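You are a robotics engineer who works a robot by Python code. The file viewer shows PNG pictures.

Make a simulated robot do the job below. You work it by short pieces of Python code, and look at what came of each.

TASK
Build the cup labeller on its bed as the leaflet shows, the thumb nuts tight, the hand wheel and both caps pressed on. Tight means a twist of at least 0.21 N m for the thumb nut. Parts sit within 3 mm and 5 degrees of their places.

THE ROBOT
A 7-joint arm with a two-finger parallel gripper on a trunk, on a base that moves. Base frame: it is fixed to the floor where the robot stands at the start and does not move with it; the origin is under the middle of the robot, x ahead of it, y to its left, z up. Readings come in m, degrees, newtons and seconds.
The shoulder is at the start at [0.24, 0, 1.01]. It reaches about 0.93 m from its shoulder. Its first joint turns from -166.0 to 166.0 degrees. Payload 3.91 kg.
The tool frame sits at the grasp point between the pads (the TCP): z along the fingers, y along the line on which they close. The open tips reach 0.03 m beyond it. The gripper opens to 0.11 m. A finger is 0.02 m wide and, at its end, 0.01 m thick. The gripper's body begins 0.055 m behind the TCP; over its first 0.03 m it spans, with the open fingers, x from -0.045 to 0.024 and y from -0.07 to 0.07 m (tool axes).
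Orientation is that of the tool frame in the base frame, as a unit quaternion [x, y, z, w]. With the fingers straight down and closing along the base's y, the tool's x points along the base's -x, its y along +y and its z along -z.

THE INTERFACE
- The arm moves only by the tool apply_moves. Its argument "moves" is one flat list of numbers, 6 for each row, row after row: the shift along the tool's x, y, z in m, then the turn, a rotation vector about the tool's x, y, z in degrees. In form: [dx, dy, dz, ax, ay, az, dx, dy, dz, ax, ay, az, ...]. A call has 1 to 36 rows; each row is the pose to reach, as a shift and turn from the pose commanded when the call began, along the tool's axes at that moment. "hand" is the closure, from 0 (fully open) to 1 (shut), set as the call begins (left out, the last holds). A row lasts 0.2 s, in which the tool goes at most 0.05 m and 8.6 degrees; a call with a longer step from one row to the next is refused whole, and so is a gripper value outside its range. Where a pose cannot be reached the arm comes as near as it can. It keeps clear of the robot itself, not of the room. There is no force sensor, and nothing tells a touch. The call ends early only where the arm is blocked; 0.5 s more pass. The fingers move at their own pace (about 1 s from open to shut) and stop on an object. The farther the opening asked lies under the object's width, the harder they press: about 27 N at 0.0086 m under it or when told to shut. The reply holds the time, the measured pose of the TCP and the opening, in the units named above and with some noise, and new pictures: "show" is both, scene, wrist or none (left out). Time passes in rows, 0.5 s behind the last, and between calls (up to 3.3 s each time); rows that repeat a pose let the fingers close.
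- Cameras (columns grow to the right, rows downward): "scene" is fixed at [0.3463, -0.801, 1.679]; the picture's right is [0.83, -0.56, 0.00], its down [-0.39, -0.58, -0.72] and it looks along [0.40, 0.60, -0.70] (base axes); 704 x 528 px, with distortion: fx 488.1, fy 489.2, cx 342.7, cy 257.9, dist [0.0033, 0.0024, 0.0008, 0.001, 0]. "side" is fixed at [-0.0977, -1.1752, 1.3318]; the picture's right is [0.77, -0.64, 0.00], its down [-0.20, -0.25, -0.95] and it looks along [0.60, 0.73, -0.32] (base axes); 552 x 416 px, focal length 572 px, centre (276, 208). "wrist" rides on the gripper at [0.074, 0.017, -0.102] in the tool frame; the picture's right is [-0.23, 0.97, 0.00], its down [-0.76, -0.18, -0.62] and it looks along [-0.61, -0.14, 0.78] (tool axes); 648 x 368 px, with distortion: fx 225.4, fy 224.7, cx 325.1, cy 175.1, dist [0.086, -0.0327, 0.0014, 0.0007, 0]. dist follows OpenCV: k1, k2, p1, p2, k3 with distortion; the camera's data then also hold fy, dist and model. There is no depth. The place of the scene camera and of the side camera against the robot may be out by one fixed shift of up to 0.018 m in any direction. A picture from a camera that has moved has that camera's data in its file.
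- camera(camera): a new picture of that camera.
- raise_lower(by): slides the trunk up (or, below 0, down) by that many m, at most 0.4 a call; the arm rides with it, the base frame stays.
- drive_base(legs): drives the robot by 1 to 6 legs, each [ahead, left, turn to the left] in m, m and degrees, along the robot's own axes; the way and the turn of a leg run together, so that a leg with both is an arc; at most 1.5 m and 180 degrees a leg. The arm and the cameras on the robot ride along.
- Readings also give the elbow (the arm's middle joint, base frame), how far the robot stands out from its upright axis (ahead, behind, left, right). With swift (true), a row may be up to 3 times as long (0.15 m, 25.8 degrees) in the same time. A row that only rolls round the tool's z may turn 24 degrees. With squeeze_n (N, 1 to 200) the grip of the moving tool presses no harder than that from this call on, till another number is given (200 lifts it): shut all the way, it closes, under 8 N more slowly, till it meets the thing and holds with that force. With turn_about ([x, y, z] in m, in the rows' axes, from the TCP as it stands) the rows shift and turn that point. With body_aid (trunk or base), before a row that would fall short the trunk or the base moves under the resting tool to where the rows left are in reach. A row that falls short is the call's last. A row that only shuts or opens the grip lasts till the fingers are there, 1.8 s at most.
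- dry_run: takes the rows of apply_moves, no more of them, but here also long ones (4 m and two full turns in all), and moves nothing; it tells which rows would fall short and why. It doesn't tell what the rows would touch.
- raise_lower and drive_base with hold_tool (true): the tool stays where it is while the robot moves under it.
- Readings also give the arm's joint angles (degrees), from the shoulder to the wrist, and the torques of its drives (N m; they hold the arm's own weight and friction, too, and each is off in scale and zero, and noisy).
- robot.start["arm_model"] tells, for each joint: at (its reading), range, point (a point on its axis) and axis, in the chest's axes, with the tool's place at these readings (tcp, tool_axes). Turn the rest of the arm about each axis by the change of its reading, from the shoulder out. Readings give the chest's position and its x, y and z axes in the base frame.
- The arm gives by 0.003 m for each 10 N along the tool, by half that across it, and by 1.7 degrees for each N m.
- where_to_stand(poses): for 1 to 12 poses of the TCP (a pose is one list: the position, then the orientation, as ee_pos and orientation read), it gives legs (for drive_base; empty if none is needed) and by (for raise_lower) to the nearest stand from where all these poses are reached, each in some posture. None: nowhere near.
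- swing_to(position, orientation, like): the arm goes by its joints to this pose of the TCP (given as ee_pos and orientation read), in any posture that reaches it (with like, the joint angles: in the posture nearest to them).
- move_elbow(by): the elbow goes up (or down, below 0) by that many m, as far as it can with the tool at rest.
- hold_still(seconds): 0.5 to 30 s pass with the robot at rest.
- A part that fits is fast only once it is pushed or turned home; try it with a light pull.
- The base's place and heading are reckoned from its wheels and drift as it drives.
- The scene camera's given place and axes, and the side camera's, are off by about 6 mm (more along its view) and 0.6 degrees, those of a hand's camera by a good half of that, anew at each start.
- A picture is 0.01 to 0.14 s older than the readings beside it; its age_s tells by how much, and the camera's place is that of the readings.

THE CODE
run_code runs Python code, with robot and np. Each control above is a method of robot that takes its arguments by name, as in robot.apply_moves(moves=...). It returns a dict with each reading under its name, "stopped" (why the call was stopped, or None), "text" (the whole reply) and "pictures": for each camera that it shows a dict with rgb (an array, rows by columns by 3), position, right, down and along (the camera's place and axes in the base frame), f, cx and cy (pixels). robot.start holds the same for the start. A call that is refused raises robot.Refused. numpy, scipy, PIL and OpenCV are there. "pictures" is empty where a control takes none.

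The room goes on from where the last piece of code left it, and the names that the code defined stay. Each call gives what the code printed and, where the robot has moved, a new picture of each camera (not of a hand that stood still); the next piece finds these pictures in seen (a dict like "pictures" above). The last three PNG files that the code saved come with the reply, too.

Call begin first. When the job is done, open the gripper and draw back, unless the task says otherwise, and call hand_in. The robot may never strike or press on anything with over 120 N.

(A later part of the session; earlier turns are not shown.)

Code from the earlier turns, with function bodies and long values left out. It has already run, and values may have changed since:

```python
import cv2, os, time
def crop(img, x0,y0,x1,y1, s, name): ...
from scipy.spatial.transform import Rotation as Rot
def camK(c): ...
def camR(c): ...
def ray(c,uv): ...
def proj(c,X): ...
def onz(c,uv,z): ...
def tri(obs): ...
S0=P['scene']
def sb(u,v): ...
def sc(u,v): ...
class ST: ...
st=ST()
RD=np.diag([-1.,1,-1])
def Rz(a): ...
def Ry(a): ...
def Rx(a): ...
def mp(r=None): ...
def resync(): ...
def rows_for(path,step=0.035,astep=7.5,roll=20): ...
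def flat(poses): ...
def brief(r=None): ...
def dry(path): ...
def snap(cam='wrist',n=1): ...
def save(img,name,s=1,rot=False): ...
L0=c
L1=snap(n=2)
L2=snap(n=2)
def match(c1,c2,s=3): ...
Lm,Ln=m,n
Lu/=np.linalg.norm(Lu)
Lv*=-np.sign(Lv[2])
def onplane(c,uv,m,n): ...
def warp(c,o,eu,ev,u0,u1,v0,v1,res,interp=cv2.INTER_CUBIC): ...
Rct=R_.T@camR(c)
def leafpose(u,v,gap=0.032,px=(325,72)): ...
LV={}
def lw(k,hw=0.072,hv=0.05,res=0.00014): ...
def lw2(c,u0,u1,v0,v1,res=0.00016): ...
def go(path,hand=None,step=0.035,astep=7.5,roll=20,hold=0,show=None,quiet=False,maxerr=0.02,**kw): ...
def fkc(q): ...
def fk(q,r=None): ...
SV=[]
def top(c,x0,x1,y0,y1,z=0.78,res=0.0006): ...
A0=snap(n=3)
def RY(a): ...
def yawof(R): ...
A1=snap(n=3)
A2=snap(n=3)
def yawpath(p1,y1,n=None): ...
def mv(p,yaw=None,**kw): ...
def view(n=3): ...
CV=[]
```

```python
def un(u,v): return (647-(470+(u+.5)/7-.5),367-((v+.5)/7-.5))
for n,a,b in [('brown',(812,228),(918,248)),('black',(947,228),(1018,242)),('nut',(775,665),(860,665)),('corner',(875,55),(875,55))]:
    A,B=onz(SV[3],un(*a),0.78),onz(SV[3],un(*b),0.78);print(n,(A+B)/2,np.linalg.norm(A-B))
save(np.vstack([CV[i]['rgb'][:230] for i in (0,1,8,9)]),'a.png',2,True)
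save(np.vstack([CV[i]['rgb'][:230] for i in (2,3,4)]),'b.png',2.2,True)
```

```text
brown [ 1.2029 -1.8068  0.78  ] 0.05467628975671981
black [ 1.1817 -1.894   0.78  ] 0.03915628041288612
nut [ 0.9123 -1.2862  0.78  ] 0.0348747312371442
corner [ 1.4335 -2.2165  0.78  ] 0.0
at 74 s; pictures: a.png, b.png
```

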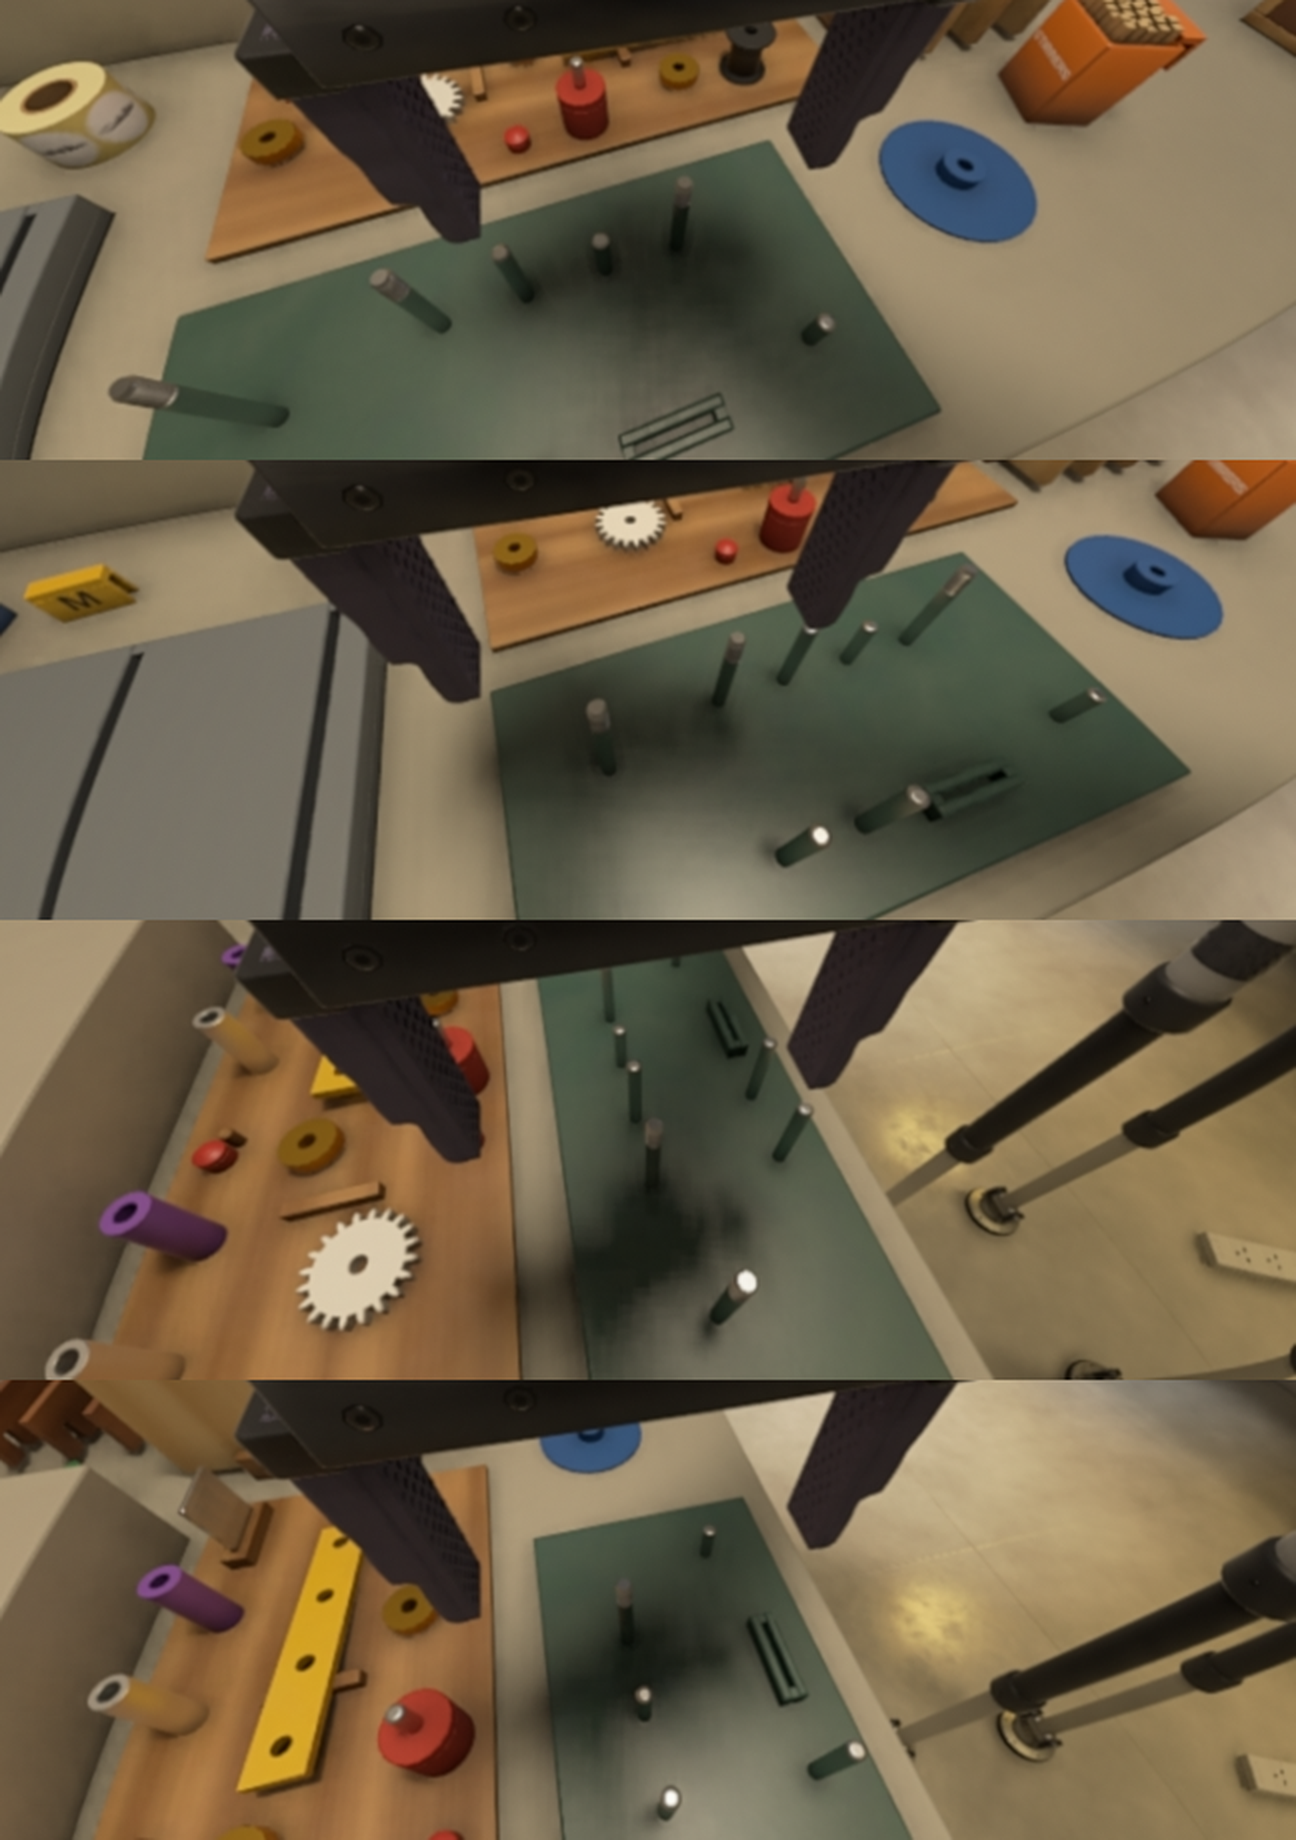

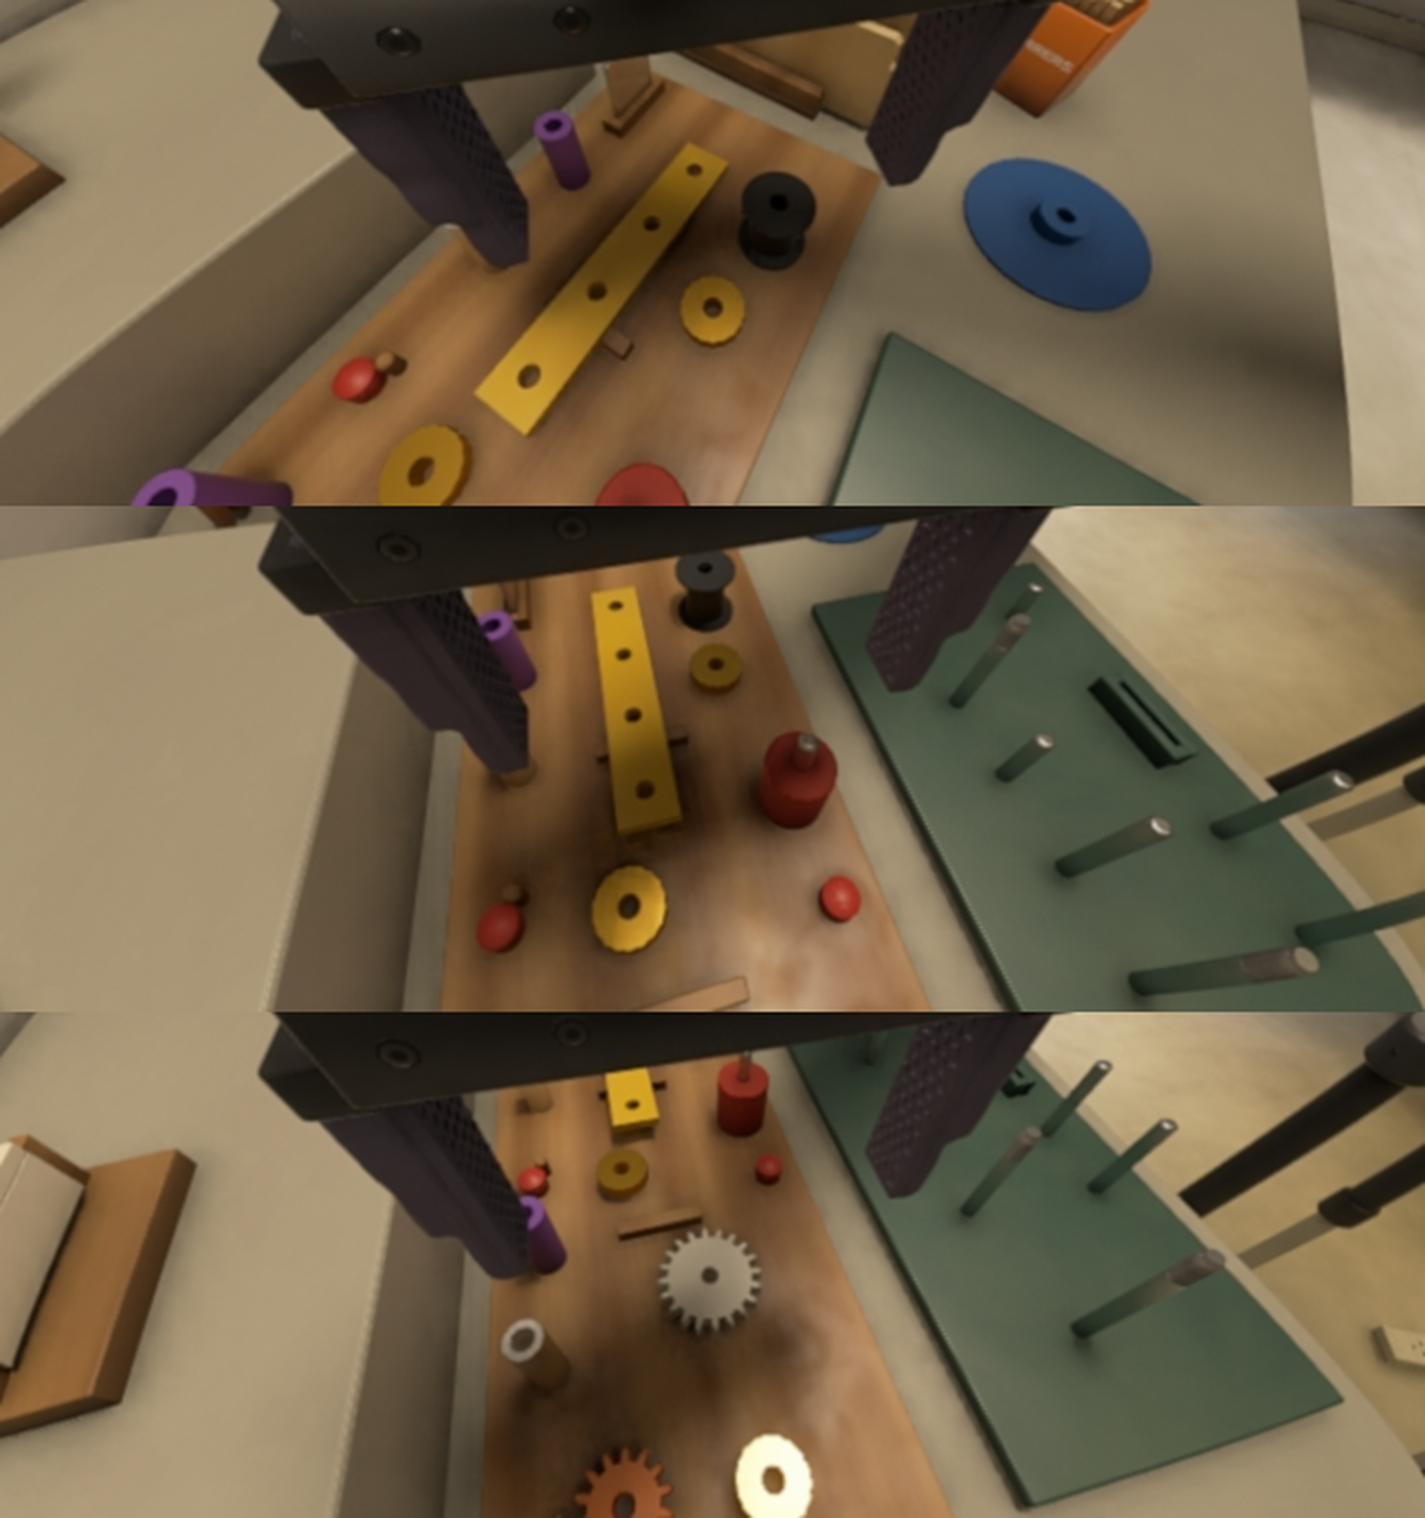

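```python
from scipy.optimize import least_squares
from scipy.sparse import lil_matrix
def pj(Y,K=(225.4,224.7,325.1,175.1),d=(0.086,-0.0327,0.0014,0.0007)):
    x=Y[...,0]/Y[...,2];y=Y[...,1]/Y[...,2];r2=x*x+y*y
    f=1+d[0]*r2+d[1]*r2*r2
    return np.stack([K[0]*(x*f+2*d[2]*x*y+d[3]*(r2+2*x*x))+K[2],K[1]*(y*f+d[2]*(r2+2*y*y)+2*d[3]*x*y)+K[3]],-1)
GM=np.full((368,648),255,np.uint8)  # free view mask, open gripper
cv2.fillPoly(GM,[np.array([(60,368),(118,288),(145,228),(168,222),(200,175),(228,142),(248,140),(258,165),(240,218),(436,190),(404,140),(404,107),(428,105),(443,123),(460,125),(500,177),(520,176),(535,200),(537,250),(630,368)])],0)
views=[L0,L1,L2]+list(LV.values())
# features on rectified leaflet
res=0.0005
def feats(c):
    g=cv2.cvtColor(warp(c,Lm,Lu,Lv,-0.21,0.2,-0.18,0.125,res),cv2.COLOR_RGB2GRAY).astype(np.float32)
    m=warp(dict(c,rgb=cv2.erode(np.pad(GM[3:-3,3:-3],3),np.ones((5,5)))),Lm,Lu,Lv,-0.21,0.2,-0.18,0.125,res,cv2.INTER_NEAREST)
    return g,m
FM=[feats(c) for c in views]
tracks=[]
hw=22
for v in range(hw+12,FM[0][0].shape[0]-hw-12,30):
  for u in range(hw+12,FM[0][0].shape[1]-hw-12,30):
    ok=[i for i,(g,m) in enumerate(FM) if m[v-hw-10:v+hw+11,u-hw-10:u+hw+11].min()>0]
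    if len(ok)<3: continue
    X=Lm+(-0.21+u*res)*Lu+(-0.18+v*res)*Lv
    i0=min(ok,key=lambda i:np.linalg.norm(views[i]['position']-X))
    T=cv2.GaussianBlur(FM[i0][0],(0,0),1)[v-hw:v+hw+1,u-hw:u+hw+1]
    gy,gx=np.gradient(T);ev=np.linalg.eigvalsh([[np.mean(gx*gx),np.mean(gx*gy)],[np.mean(gx*gy),np.mean(gy*gy)]])
    if ev[0]<4: continue
    tr=[]
    for i in ok:
        S=cv2.matchTemplate(FM[i][0][v-hw-10:v+hw+11,u-hw-10:u+hw+11],T,cv2.TM_CCOEFF_NORMED)
        a,b=np.unravel_index(S.argmax(),S.shape)
        if S[a,b]<0.93 or min(a,b)==0 or max(a,b)==20: continue
        da=(S[a-1,b]-S[a+1,b])/(2*(S[a-1,b]-2*S[a,b]+S[a+1,b]));db=(S[a,b-1]-S[a,b+1])/(2*(S[a,b-1]-2*S[a,b]+S[a,b+1]))
        tr.append((i,proj(views[i],X+(b+db-10)*res*Lu+(a+da-10)*res*Lv)))
    if len(tr)>=3: tracks.append((X,tr))
print(len(tracks),sum(len(t[1]) for t in tracks))
vi=np.array([i for X,tr in tracks for i,_ in tr]);ti=np.array([k for k,(X,tr) in enumerate(tracks) for _ in tr]);uv=np.array([u for X,tr in tracks for _,u in tr])
Rs=np.array([camR(c) for c in views]);Ps=np.array([c['position'] for c in views]);X0=np.array([t[0] for t in tracks]);nv=len(views)
def f(x):
    he=x[:3];d=x[3:3+6*nv].reshape(nv,6);X=X0+x[3+6*nv:].reshape(-1,3)
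    R=Rs@Rot.from_rotvec(he).as_matrix()@Rot.from_rotvec(d[:,3:]).as_matrix();Pp=Ps+d[:,:3]
    Y=np.einsum('nij,ni->nj',R[vi],X[ti]-Pp[vi])
    return np.r_[((pj(Y)-uv)/0.15).ravel(),(d[:,:3]/0.001).ravel(),(d[:,3:]/0.003).ravel()]
r=least_squares(f,np.zeros(3+6*nv+3*len(X0)),loss='soft_l1',x_scale=0.001,max_nfev=30)
print(np.degrees(r.x[:3]),np.std(r.fun[:2*len(uv)])*0.15)
d=r.x[3:3+6*nv].reshape(nv,6);print(np.c_[d[:,:3]*1e3,np.degrees(d[:,3:])].round(2))
```

```text
270 1413
[-0.0856  0.123  -0.113 ] 0.05598533387647605
[[ 0.2  -0.66 -0.15  0.03  0.05  0.02]
 [ 1.33 -0.7  -0.38  0.04 -0.06  0.1 ]
 [-0.86  0.19  0.9  -0.07 -0.02 -0.06]
 [-1.02 -0.25  0.52  0.01  0.05 -0.02]
 [-1.44 -1.66 -1.43  0.04  0.06 -0.03]
 [-1.38  0.36 -0.24  0.02  0.08  0.02]
 [-0.23 -0.25 -0.41 -0.11  0.09 -0.1 ]
 [-0.54 -0.48  0.35 -0.05 -0.    0.01]
 [-1.43 -1.14  1.67  0.02 -0.08 -0.01]
 [-1.53 -0.41  2.   -0.1  -0.09 -0.03]
 [-1.19 -0.77  1.    0.03  0.02  0.08]
 [ 0.98 -0.1  -0.85  0.16 -0.    0.03]
 [-1.25 -0.19  0.69 -0.01 -0.05  0.01]
 [-0.78 -0.15  0.23 -0.05 -0.07 -0.07]]
at 74 s; pictures: none, as the robot has not moved
```

```python
for x,y,z,yaw in [(0.74,-0.33,0.92,0),(0.76,-0.33,0.92,-45),(0.75,-0.42,0.92,-130),(0.75,-0.40,0.93,-175),(0.74,-0.27,0.93,-175),(0.75,-0.25,0.93,-220),(0.76,-0.28,0.93,-265),(0.76,-0.38,0.92,-265)]:
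    mv([x,y,z],yaw); CV.append(view())
def ma(U,V,order=(0,1,8,9),s=2):
    u=647-((U+.5)/s-.5);v=230*len(order)-1-((V+.5)/s-.5);k=int(v//230);return (CV[order[k]],(u,v-230*k))
obs={'P0':[(122,388),(597,709),(746,1281)],'P1':[(382,279),(737,639),(654,1127)],'P2':[(501,251),(634,1067),(671,1798)],'P3':[(601,240),(870,627),(620,1030),(644,1695)],
'P4':[(684,185),(965,574),(624,1586)],'P5':[(820,835),(806,1110)],'P6':[(918,797),(769,1043),(856,1751)],'P7':[(825,322),(1096,696),(709,1532)],
'FL':[(178,318),(490,692)],'FR':[(769,143),(962,553),(534,1540)],'NR':[(940,409),(1189,771),(744,1499)]}
G={}
for k,o in obs.items():
    G[k],e=tri([ma(*a) for a in o]);print(k,G[k],e)
save(np.vstack([CV[i]['rgb'][:230] for i in (10,11,12,13)]),'a.png',2,True)
save(np.vstack([CV[i]['rgb'][:230] for i in (14,15,16,17)]),'b.png',2,True)
```

```text
t 74.8 p [ 0.7385 -0.3299  0.9172] err mm [-1.5  0.1 -2.8] deg [-0.  -0.1 -0. ] w 0.1098 q [77.6, 97.1, -89.3, 133.9, -84.4, 85.4, -124.6] 
t 76.9 p [ 0.7591 -0.3266  0.9197] err mm [-0.9  3.4 -0.3] deg [ 0.2 -0.2 -0. ] w 0.1098 q [74.7, 99.4, -90.4, 130.2, -83.1, 83.4, -80.5] 
t 80.1 p [ 0.7512 -0.4175  0.9168] err mm [ 1.2  2.5 -3.2] deg [ 0.3  0.1 -0.1] w 0.1098 q [86.4, 103.2, -92.9, 126.8, -80.8, 79.6, -11.4] 
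t 82.2 p [ 0.751  -0.3978  0.9273] err mm [ 1.   2.2 -2.7] deg [ 0.2 -0.1 -0.1] w 0.1098 q [84.5, 107.1, -92.8, 128.1, -78.1, 77.1, 36.3] 
t 83.9 p [ 0.7365 -0.2715  0.9302] err mm [-3.5 -1.5  0.2] deg [ 0.  -0.2  0. ] w 0.1098 q [68.7, 109.9, -91.6, 135.1, -76.9, 74.8, 58.6] 
t 85.9 p [ 0.7505 -0.2495  0.9293] err mm [ 0.5  0.5 -0.7] deg [ 0.1 -0.1 -0.3] w 0.1098 q [63.8, 108.2, -91.9, 132.7, -77.8, 76.3, 106.8] 
t 88.0 p [ 0.7588 -0.2775  0.9285] err mm [-1.2  2.5 -1.5] deg [ 0.5 -0.1 -0.2] w 0.1098 q [67.7, 108.0, -92.5, 131.1, -77.7, 76.0, 146.2] 
t 89.6 p [ 0.7607 -0.3751  0.9184] err mm [ 0.7  4.9 -1.6] deg [ 0.7 -0.1 -0.1] w 0.1098 q [80.4, 105.6, -94.0, 127.8, -79.5, 76.9, 130.0] 
P0 [ 0.7554 -0.2264  0.8722] [array([ 4.5, -3.1]), array([-1.7, -0.6]), array([ 3.4, -0.2])]
P1 [ 0.7771 -0.2931  0.8601] [array([ 3.1, -2.4]), array([-1.7, -1.3]), array([3.3, 0.4])]
P2 [ 0.7804 -0.3358  0.8492] [array([ 0.7, -3.7]), array([2.3, 1.8]), array([ 0.3, -1.8])]
P3 [ 0.7848 -0.3771  0.828 ] [array([ 0.9, -2.6]), array([-2.6, -0.5]), array([2.5, 0.6]), array([ 0.2, -1.9])]
P4 [ 0.7901 -0.4192  0.8572] [array([ 0. , -1.5]), array([-3.2,  0.7]), array([ 1.8, -2.3])]
P5 [ 0.7012 -0.2935  0.8558] [array([ 0.5, -0.3]), array([0.2, 0.4])]
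P6 [ 0.7038 -0.3404  0.8468] [array([-3.2, -2.3]), array([1.9, 0.3]), array([-0.9, -2.9])]
P7 [ 0.731  -0.47    0.8163] [array([ 0.1, -1.4]), array([-2. ,  0.3]), array([ 1. , -0.8])]
FL [ 0.8164 -0.1638  0.7852] [array([0. , 0.2]), array([-0. , -0.2])]
FR [ 0.8463 -0.4997  0.7858] [array([0. , 0.1]), array([-1.2, -0.2]), array([ 0.6, -0.9])]
NR [ 0.6917 -0.513   0.7885] [array([ 0.9, -1.8]), array([-2.5, -0.1]), array([ 1.3, -0.3])]
at 90 s; pictures: scene, wrist, side, a.png, b.png
```

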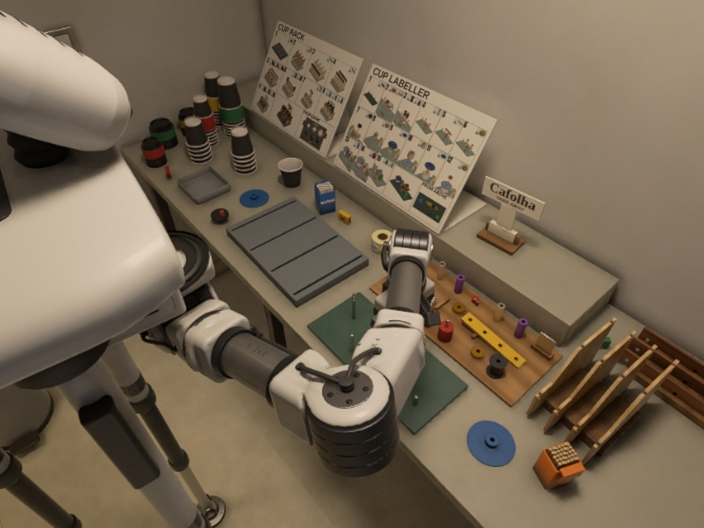

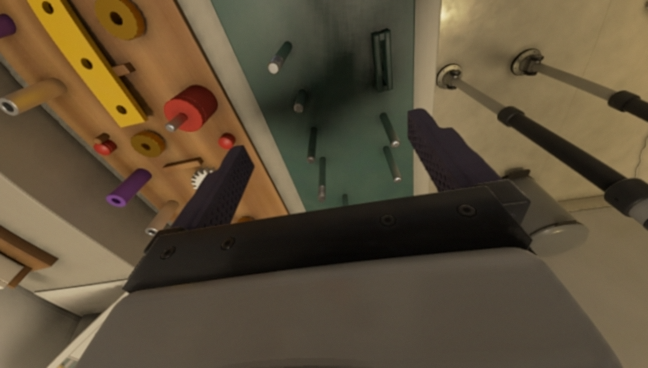

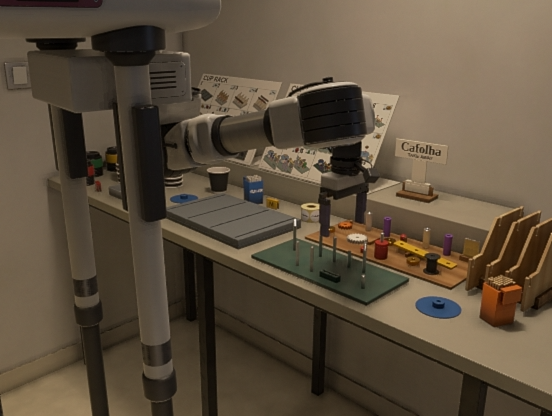

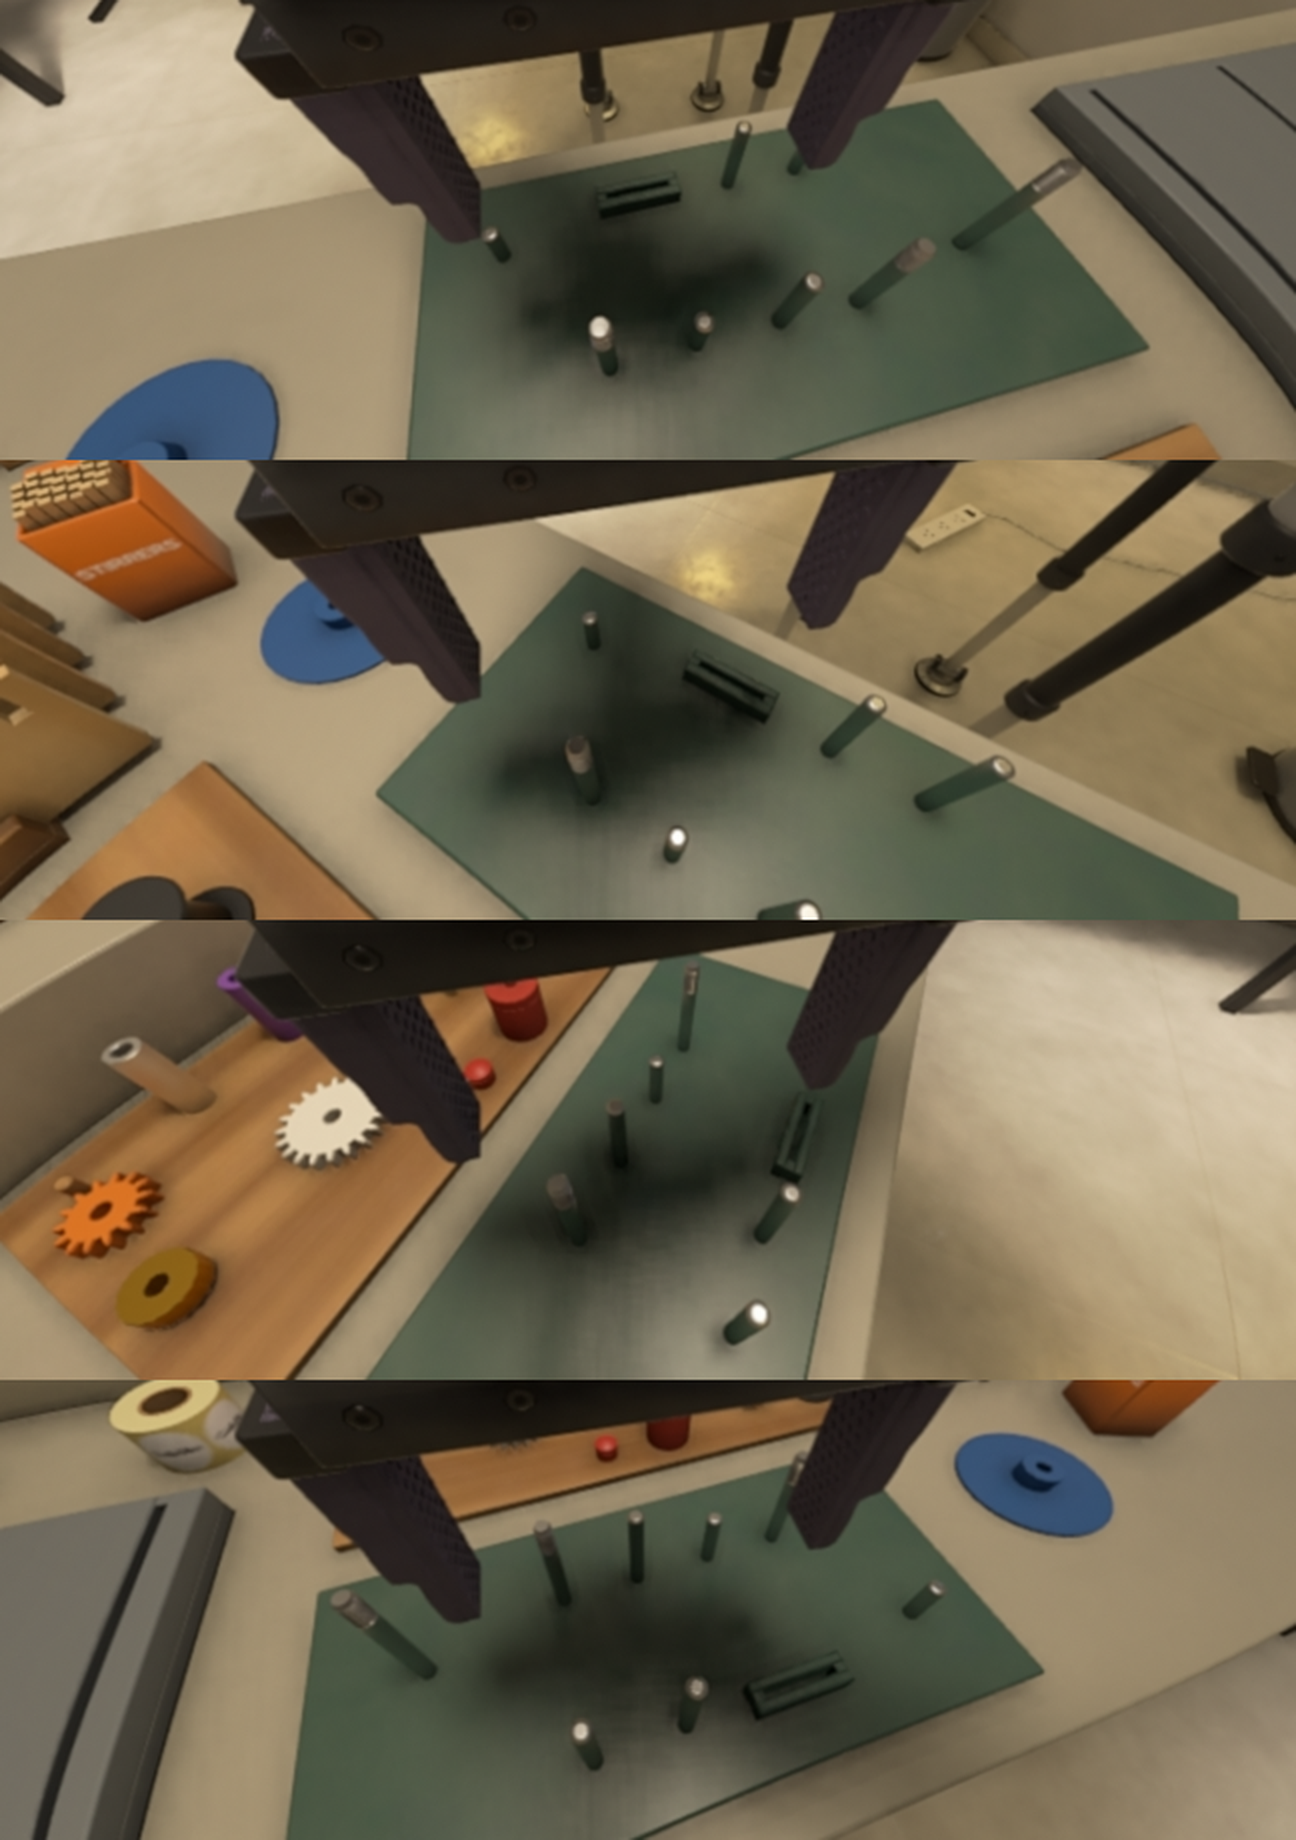

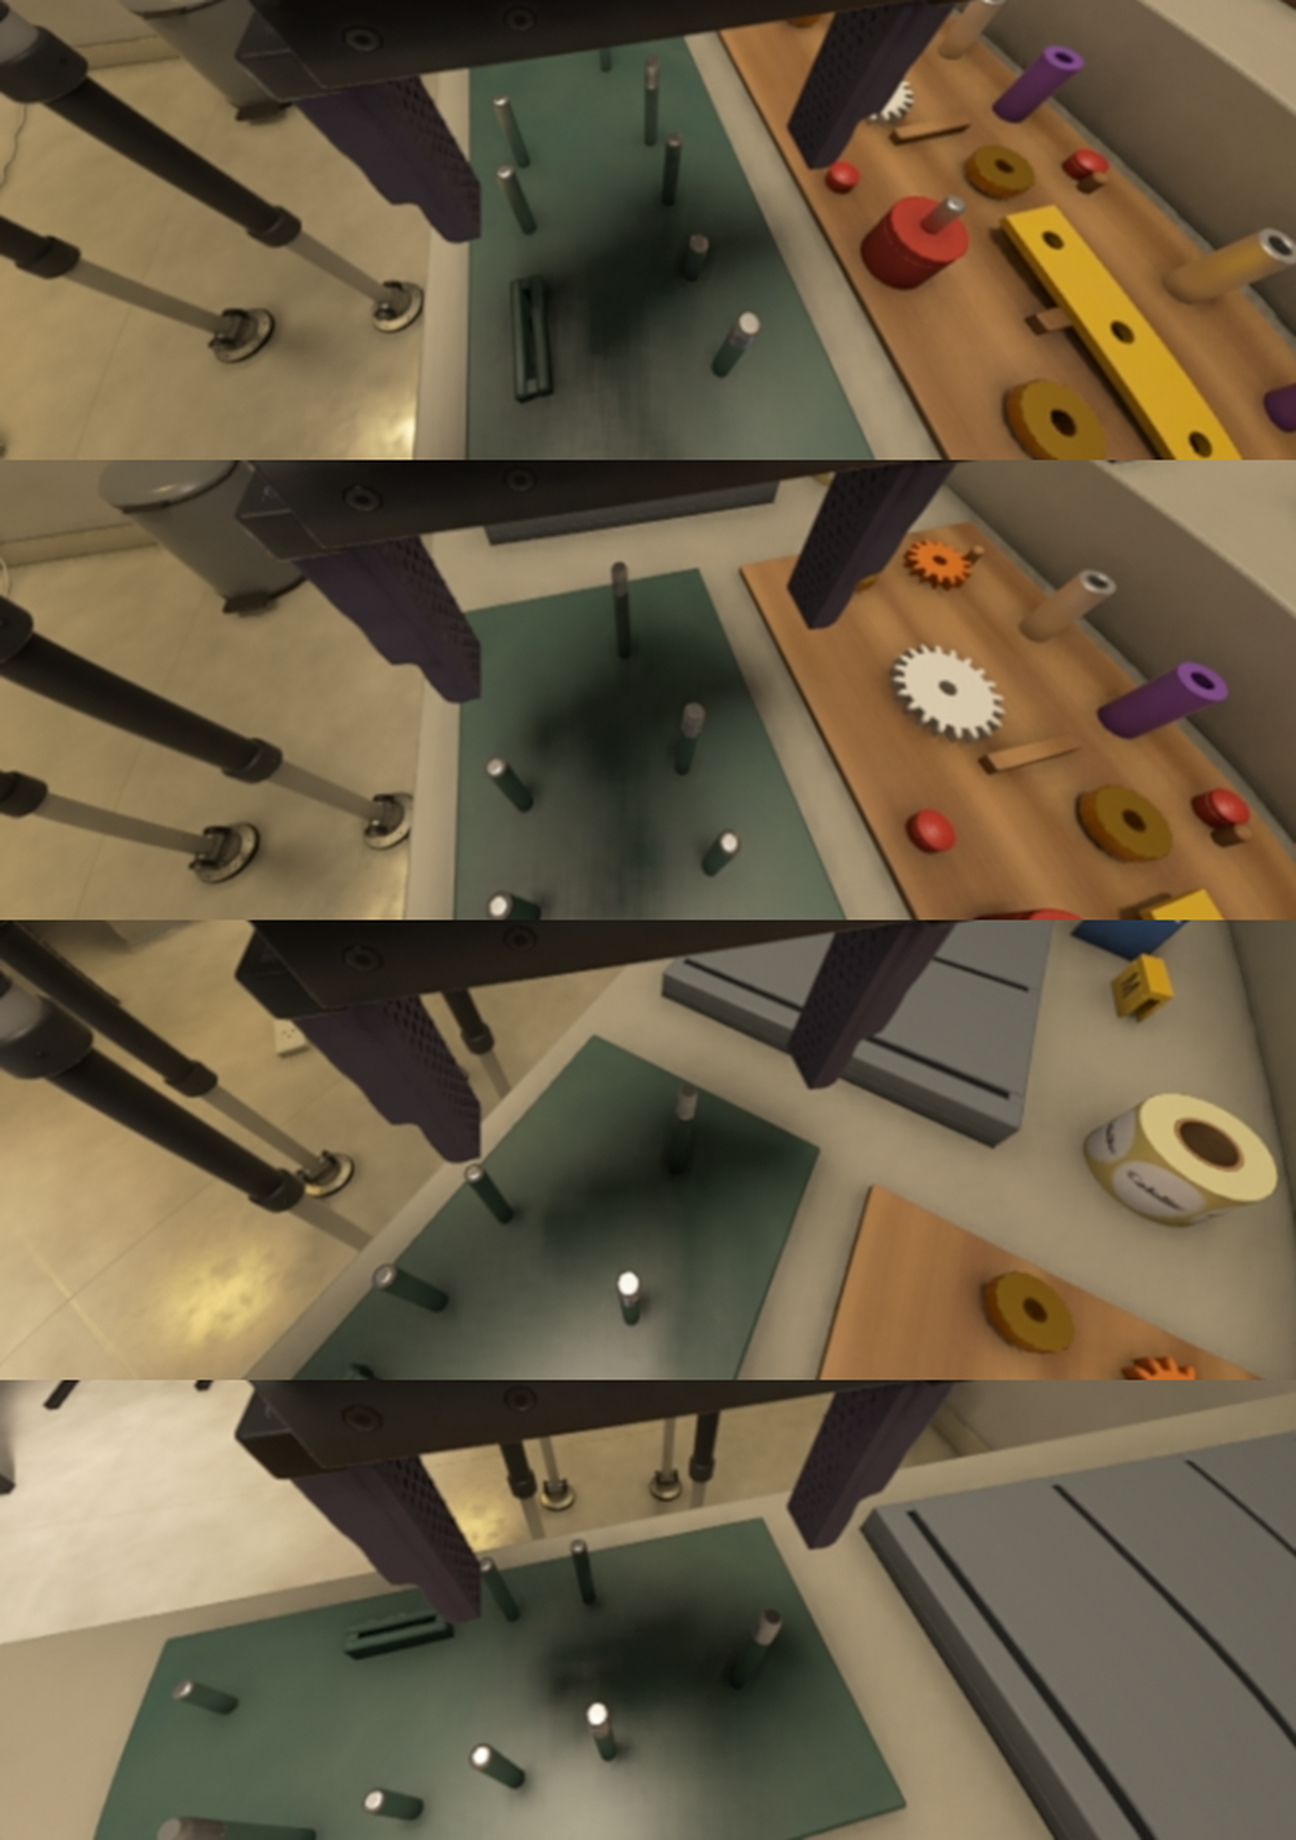

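```python
def mi(U,V,order,s=2):
    u=647-((U+.5)/s-.5);v=230*len(order)-1-((V+.5)/s-.5);k=int(v//230);return (order[k],(u,v-230*k))
OB=[(k,)+mi(*a,(0,1,8,9)) for k,o in obs.items() for a in o]
oa={'P7':[(491,234),(590,618),(936,1588)],'P4':[(600,327),(576,743),(692,970)],'P3':[(705,322),(677,837),(657,1062),(715,1519)],'P2':[(814,281),(616,1106),(636,1517)],'P1':[(924,248),(557,1184),(542,1528)],'P0':[(1069,166),(343,1601)],'P6':[(744,128),(876,704),(791,1194),(696,1687)],'P5':[(1001,767),(758,1314),(581,1730)],'NL':[(937,100),(1237,896)],'FL':[(1147,347),(319,1593)],'NR':[(583,568),(1043,1671)],'FR':[(377,793)]}
ob={'P5':[(502,102),(497,767),(473,1173),(579,1546)],'P6':[(505,172),(499,906),(385,1276)],'P1':[(652,62),(694,711),(628,1283),(597,1714)],'P2':[(674,141),(729,842),(481,1756)],'P3':[(698,242),(374,1801)],'P4':[(749,323)],'P0':[(620,569),(771,1618)],'P7':[(183,1690)],'FL':[(698,569),(819,1149),(905,1805)],'NL':[(595,1036),(763,1518)],'NR':[(166,1640)]}
OB+=[(k,)+mi(*a,(10,11,12,13)) for k,o in oa.items() for a in o]+[(k,)+mi(*a,(14,15,16,17)) for k,o in ob.items() for a in o]
G['NL']=np.array([0.66,-0.18,0.786]);names=list(G)
vi=np.array([o[1] for o in OB]);ti=np.array([names.index(o[0]) for o in OB]);uv=np.array([o[2] for o in OB]);nv=len(CV)
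Rs=np.array([camR(c) for c in CV]);Ps=np.array([c['position'] for c in CV]);X0=np.array([G[k] for k in names])
def f(x):
    d=x[6:6+6*nv].reshape(nv,6);X=X0+x[6+6*nv:].reshape(-1,3)
    R=Rs@Rot.from_rotvec(x[3:6]).as_matrix()@Rot.from_rotvec(d[:,3:]).as_matrix();Pp=Ps+d[:,:3]+Rs@x[:3]
    Y=np.einsum('nij,ni->nj',R[vi],X[ti]-Pp[vi])
    return np.r_[((pj(Y)-uv)/0.4).ravel(),(d[:,:3]/0.0008).ravel(),(d[:,3:]/0.0015).ravel(),x[:3]/0.004,x[3:6]/0.007]
r=least_squares(f,np.zeros(6+6*nv+3*len(X0)),loss='soft_l1',x_scale=0.001)
print('he cam',r.x[:3]*1e3,'tool',Rct@r.x[:3]*1e3,np.degrees(r.x[3:6]),np.std(r.fun[:2*len(uv)])*0.4)
cov=np.linalg.inv(r.jac.T@r.jac);print('sd',np.sqrt(np.diag(cov))[:6]*[1e3,1e3,1e3,57,57,57])
d=r.x[6:6+6*nv].reshape(nv,6);print(np.c_[d[:,:3]*1e3,np.degrees(d[:,3:])].round(2))
for k,X in zip(names,X0+r.x[6+6*nv:].reshape(-1,3)): G[k]=X;print(k,X)
HE=r.x[:6].copy();D0v=d.copy()
```

```text
he cam [ 1.6913 -4.7054 -2.9181] tool [4.9729 2.8912 0.6538] [-0.5332 -0.067  -0.4893] 0.3650488834065474
sd [0.4486 3.8442 4.7808 0.1155 0.159  0.1919]
[[-0.18  0.07  0.56 -0.04 -0.   -0.01]
 [ 0.61 -0.2   0.5  -0.01  0.09 -0.01]
 [-0.    0.   -0.    0.   -0.   -0.  ]
 [-0.    0.    0.    0.   -0.    0.  ]
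 [-0.    0.    0.    0.   -0.    0.  ]
 [-0.    0.    0.   -0.   -0.    0.  ]
 [ 0.    0.   -0.   -0.    0.   -0.  ]
 [-0.    0.   -0.    0.    0.   -0.  ]
 [-0.57 -0.31 -0.42  0.05 -0.03 -0.11]
 [ 0.12 -0.03 -0.21 -0.02 -0.04  0.01]
 [ 0.62  0.01 -0.84 -0.    0.04  0.06]
 [-0.38  0.34  0.01 -0.01  0.02 -0.04]
 [-0.36  0.37 -0.64  0.   -0.03  0.02]
 [-0.   -0.02  0.82  0.04 -0.03 -0.06]
 [ 0.53 -0.83 -0.26  0.03 -0.04  0.02]
 [-0.2   0.21  0.24 -0.03  0.04  0.03]
 [ 0.18  1.09 -0.07 -0.01  0.02  0.  ]
 [-0.2  -0.55  0.29 -0.01 -0.02  0.06]]
P0 [ 0.7537 -0.2236  0.8668]
P1 [ 0.7761 -0.2918  0.8567]
P2 [ 0.7806 -0.3339  0.8453]
P3 [ 0.7851 -0.3766  0.8245]
P4 [ 0.7893 -0.4186  0.8557]
P5 [ 0.6983 -0.2971  0.8438]
P6 [ 0.7026 -0.34    0.8439]
P7 [ 0.7297 -0.4707  0.8146]
FL [ 0.8118 -0.1632  0.7842]
FR [ 0.8472 -0.5001  0.7841]
NR [ 0.6905 -0.5152  0.786 ]
NL [ 0.6526 -0.1771  0.7815]
at 90 s; pictures: none, as the robot has not moved
```

```python
from scipy.ndimage import map_coordinates
def corr(c,he=None):
    he=HE if he is None else he
    R=camR(c);return np.array(c['position'])+R@he[:3],R@Rot.from_rotvec(he[3:6]).as_matrix()
def cc(c,pose=None):
    Pp,R=pose or c.get('pose') or corr(c)
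    return dict(c,position=Pp,right=R[:,0],down=R[:,1],along=R[:,2])
def prep(c):
    if 'g' not in c: c['g']=cv2.GaussianBlur(c['rgb'].astype(np.float32),(0,0),0.5)
    return c['g']
def samp(g,xy):
    sh=xy.shape[:-1];m=xy.reshape(-1,2)
    return np.stack([map_coordinates(g[...,k],[m[:,1],m[:,0]],order=3 if False else 1,mode='nearest') for k in range(g.shape[2])],-1).reshape(*sh,-1)
def edges(c,uv,nrm,w=3,mask=None,thr=3,sign=0,wt=None):
    g=prep(c);s=np.arange(-w-1,w+1.01,0.25)
    tg=np.c_[-nrm[:,1],nrm[:,0]]
    pr=sum(samp(g,uv[:,None]+s[None,:,None]*nrm[:,None]+o*tg[:,None]) for o in (-0.6,0,0.6))/3
    if wt is not None: pr=(pr@np.array(wt,float))[...,None]
    from scipy.ndimage import gaussian_filter1d
    d=gaussian_filter1d(pr,2.0,axis=1,order=1,mode='nearest')*4
    m=np.linalg.norm(d,axis=2)/np.sqrt(d.shape[2])
    if sign: m=np.where(d.mean(2)*sign>0,m,0)
    ism=np.zeros_like(m,bool);ism[:,4:-4]=(m[:,4:-4]>=m[:,3:-5])&(m[:,4:-4]>=m[:,5:-3])
    sc=np.where(ism,m*np.exp(-0.5*(s/(w*0.8))**2),0);k=sc.argmax(1).clip(1,len(s)-2);i=np.arange(len(uv))
    a,b,cx=m[i,k-1],m[i,k],m[i,k+1];off=s[k]+0.25*(a-cx)/(2*(a-2*b+cx)-1e-9)
    ok=(sc[i,k]>0)&(b>thr)&(uv[:,0]>w+2)&(uv[:,0]<645-w)&(uv[:,1]>2)&(uv[:,1]<365-w)
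    mask=c.get('mask',GM) if mask is None else mask
    q=uv.round().astype(int);ok&=mask[q[:,1].clip(0,367),q[:,0].clip(0,647)]>0
    return uv+off[:,None]*nrm,ok,b
# primitives: return (points, tangents) given camera position
def circ(x,y,z,r,n=24,arc=None,cam=None):
    if arc is None: a=np.linspace(0,2*np.pi,n,endpoint=False)
    else: a=np.arctan2(cam[1]-y,cam[0]-x)+np.radians(np.linspace(arc[0],arc[1],n))
    return np.c_[x+r*np.cos(a),y+r*np.sin(a),np.full(n,z)],np.c_[-np.sin(a),np.cos(a),np.zeros(n)]
def sil(x,y,z0,z1,r,cam,n=8,r1=None):
    d=np.hypot(cam[0]-x,cam[1]-y);a0=np.arctan2(cam[1]-y,cam[0]-x);b=np.arccos(min(r/d,1));zs=np.linspace(z0,z1,n)
    Pn=[np.c_[np.full(n,x+r*np.cos(a0+s*b)),np.full(n,y+r*np.sin(a0+s*b)),zs] for s in (1,-1)]
    return np.vstack(Pn),np.vstack([np.tile([0,0,-1.],(n,1)),np.tile([0,0,1.],(n,1))])
def seg(A,B,n=20):
    A=np.array(A,float);B=np.array(B,float);t=(np.arange(n)+.5)/n
    return A+t[:,None]*(B-A),np.tile((B-A)/np.linalg.norm(B-A),(n,1))
def rect(cx,cy,ang,L,W,z,th,cam,n=(30,14)):
    # outer silhouette of a slab: bottom edge where the side face is seen
    eu=np.array([np.sin(ang),-np.cos(ang),0]);ev=np.array([np.cos(ang),np.sin(ang),0]);o=np.array([cx,cy,0]);out=[]
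    for nn,tt,h,l,k in ((ev,eu,W/2,L/2,n[0]),(-ev,eu,W/2,L/2,n[0]),(eu,ev,L/2,W/2,n[1]),(-eu,ev,L/2,W/2,n[1])):
        zz=z-th if (cam-o)@nn>h else z
        out.append(seg(o+h*nn-l*tt+[0,0,zz],o+h*nn+l*tt+[0,0,zz],k))
    return np.vstack([a for a,b in out]),np.vstack([b for a,b in out])
def pjp(pose,X): return pj((X-pose[0])@pose[1])
def findedges(c,pose,X,T,**kw):
    Y=(X-pose[0])@pose[1];vis=(Y[:,2]>0.02)&(np.hypot(Y[:,0],Y[:,1])<1.7*Y[:,2])
    X=np.where(vis[:,None],X,pose[0]+pose[1][:,2]*0.2)
    u=pjp(pose,X);t=pjp(pose,X+1e-4*T)-u;t/=np.linalg.norm(t,axis=1)[:,None]+1e-12;n=np.c_[-t[:,1],t[:,0]]
    e,ok,b=edges(c,u,n,**kw);return e,n,ok&vis
PN=['P%d'%i for i in range(8)]
M=dict(bx=0.7505,by=-0.339,ba=np.radians(5.9),bL=0.34,bW=0.16,bz=0.784,bt=0.006,pr=0.004,tr=0.004,ox=0.93,oy=-0.37,oa=np.radians(5.9),oL=0.42,oW=0.17,oz=0.782,ot=0.004)
for k in PN: M[k+'x'],M[k+'y'],M[k+'z']=G[k]
def bedprims(M,cam,pins=PN):
    out={'bed':rect(M['bx'],M['by'],M['ba'],M['bL'],M['bW'],M['bz'],M['bt'],cam)}
    for k in pins:
        x,y,z=M[k+'x'],M[k+'y'],M[k+'z'];th=k in('P0','P1','P4')
        out[k+'s']=sil(x,y,M['bz']+0.004,z-(0.02 if th else 0.003),M['pr'],cam,n=8)
        out[k+'t']=circ(x,y,z-0.0005,M['tr'],n=7,arc=(100,260),cam=cam)
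        out[k+'b']=circ(x,y,M['bz'],M['pr'],n=4,arc=(-50,50),cam=cam)
    return out
def draw(c,pose,prims,s=3,box=None,E=None,rot=True):
    x0,y0,x1,y1=box or (0,0,648,230)
    im=cv2.resize(c['rgb'][y0:y1,x0:x1],None,fx=s,fy=s,interpolation=cv2.INTER_CUBIC)
    def dots(u,col):
        for a in u:
            if np.all(np.abs(a)<2000): cv2.circle(im,(int(round(((a[0]-x0+.5)*s-.5)*16)),int(round(((a[1]-y0+.5)*s-.5)*16))),18,col,-1,cv2.LINE_AA,4)
    for k,(X,T) in prims.items():
        Y=(X-pose[0])@pose[1];v=(Y[:,2]>0.02)&(np.hypot(Y[:,0],Y[:,1])<1.7*Y[:,2]);dots(pjp(pose,X[v]),(0,255,255))
    if E is not None: dots(E,(255,0,255))
    return np.ascontiguousarray(im[::-1,::-1]) if rot else im
def dpose(p,d): return p[0]+d[:3],p[1]@Rot.from_rotvec(d[3:6]).as_matrix()
def ba(views,M,free,primf,he=False,poses=True,ws=(3,2,1.5),prior={},sp=(0.0008,0.0015),thr=3,verbose=True,kw={}):
    global HE
    M=dict(M);nv=len(views);nf=len(free)
    x=np.r_[[M[k] for k in free],HE if he else [],np.concatenate([c.get('d',np.zeros(6)) for c in views]) if poses else []];M0=dict(M)
    def unpack(x):
        m=dict(M);m.update(zip(free,x[:nf]));h=x[nf:nf+6] if he else HE
        if poses:
            d=x[nf+6*he:].reshape(nv,6);return m,h,d,[dpose(corr(c,h),dd) for c,dd in zip(views,d)]
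        return m,h,None,[c.get('pose') or corr(c) for c in views]
    for w in ws:
        m,h,d,ps=unpack(x);EE=[]
        for c,p in zip(views,ps):
            pr=primf(m,p[0]);o=[findedges(c,p,*pr[k],**{'w':w,'thr':thr,**kw.get(k,{})}) for k in pr]
            EE.append([np.concatenate([a[j] for a in o]) for j in range(3)])
        def f(x):
            m,h,d,ps=unpack(x);out=[]
            for p,(e,n,ok) in zip(ps,EE):
                X=np.vstack([a for a,b in primf(m,p[0]).values()])[ok]
                r=((pjp(p,X)-e[ok])*n[ok]).sum(1)/0.3
                out.append(np.sign(r)*np.sqrt(np.log1p(r*r)))
            out.append([(m[k]-M0[k])/prior.get(k,0.02) for k in free])
            if he: out+=[h[:3]/0.004,h[3:]/0.007]
            if poses: out+=[(d[:,:3]/sp[0]).ravel(),(d[:,3:]/sp[1]).ravel()]
            return np.concatenate(out)
        r=least_squares(f,x,x_scale=0.001,max_nfev=12,diff_step=None);x=r.x
    m,h,d,ps=unpack(x);ne=sum(e[2].sum() for e in EE)
    sd=np.sqrt(np.diag(np.linalg.pinv(r.jac.T@r.jac)))
    if he: HE=h.copy()
    if poses:
        for c,dd,p in zip(views,d,ps): c['d']=dd.copy();c['pose']=p
    for c,e in zip(views,EE): c['E']=e[0][e[2]]
    med=np.median(np.sqrt(np.expm1(r.fun[:ne]**2)))*0.3
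    if verbose: print('n',ne,'med px %.2f'%med,' '.join('%s=%.4f(%.2f)'%(k,m[k],s*1e3) for k,s in zip(free,sd)))
    ba.sd=sd;ba.n=ne;ba.med=med
    return m
for c,d in zip(CV,D0v): c['d']=d.copy()
BV=[CV[i] for i in (0,1,2,3,8,9,10,11,12,13,14,15,16,17)]
t0=time.time()
M=ba(BV,M,[k for k in M if k[0]!='o'],bedprims,he=True,ws=(3,1.5));print(time.time()-t0)
print('he tool',Rct@HE[:3]*1e3,np.degrees(HE[3:]))
save(np.vstack([draw(c,c['pose'],bedprims(M,c['pose'][0]),2.6) for c in (CV[10],CV[14])]),'a.png')
```

```text
n 2795 med px 0.14 bx=0.7510(0.25) by=-0.3396(0.25) ba=0.1039(2.47) bL=0.3376(0.90) bW=0.1585(0.42) bz=0.7865(3.47) bt=0.0094(0.27) pr=0.0038(0.01) tr=0.0026(0.03) P0x=0.7539(0.35) P0y=-0.2240(0.35) P0z=0.8701(3.45) P1x=0.7760(0.24) P1y=-0.2919(0.24) P1z=0.8603(3.45) P2x=0.7804(0.23) P2y=-0.3336(0.23) P2z=0.8468(3.45) P3x=0.7848(0.26) P3y=-0.3764(0.27) P3z=0.8232(3.46) P4x=0.7892(0.32) P4y=-0.4181(0.34) P4z=0.8605(3.45) P5x=0.6983(0.32) P5y=-0.2971(0.31) P5z=0.8445(3.45) P6x=0.7028(0.30) P6y=-0.3398(0.30) P6z=0.8449(3.45) P7x=0.7296(0.44) P7y=-0.4704(0.47) P7z=0.8133(3.46)
74.51846861839294
he tool [4.3074 2.5112 0.8788] [-0.3737 -0.0475 -0.4907]
at 90 s; pictures: a.png
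```

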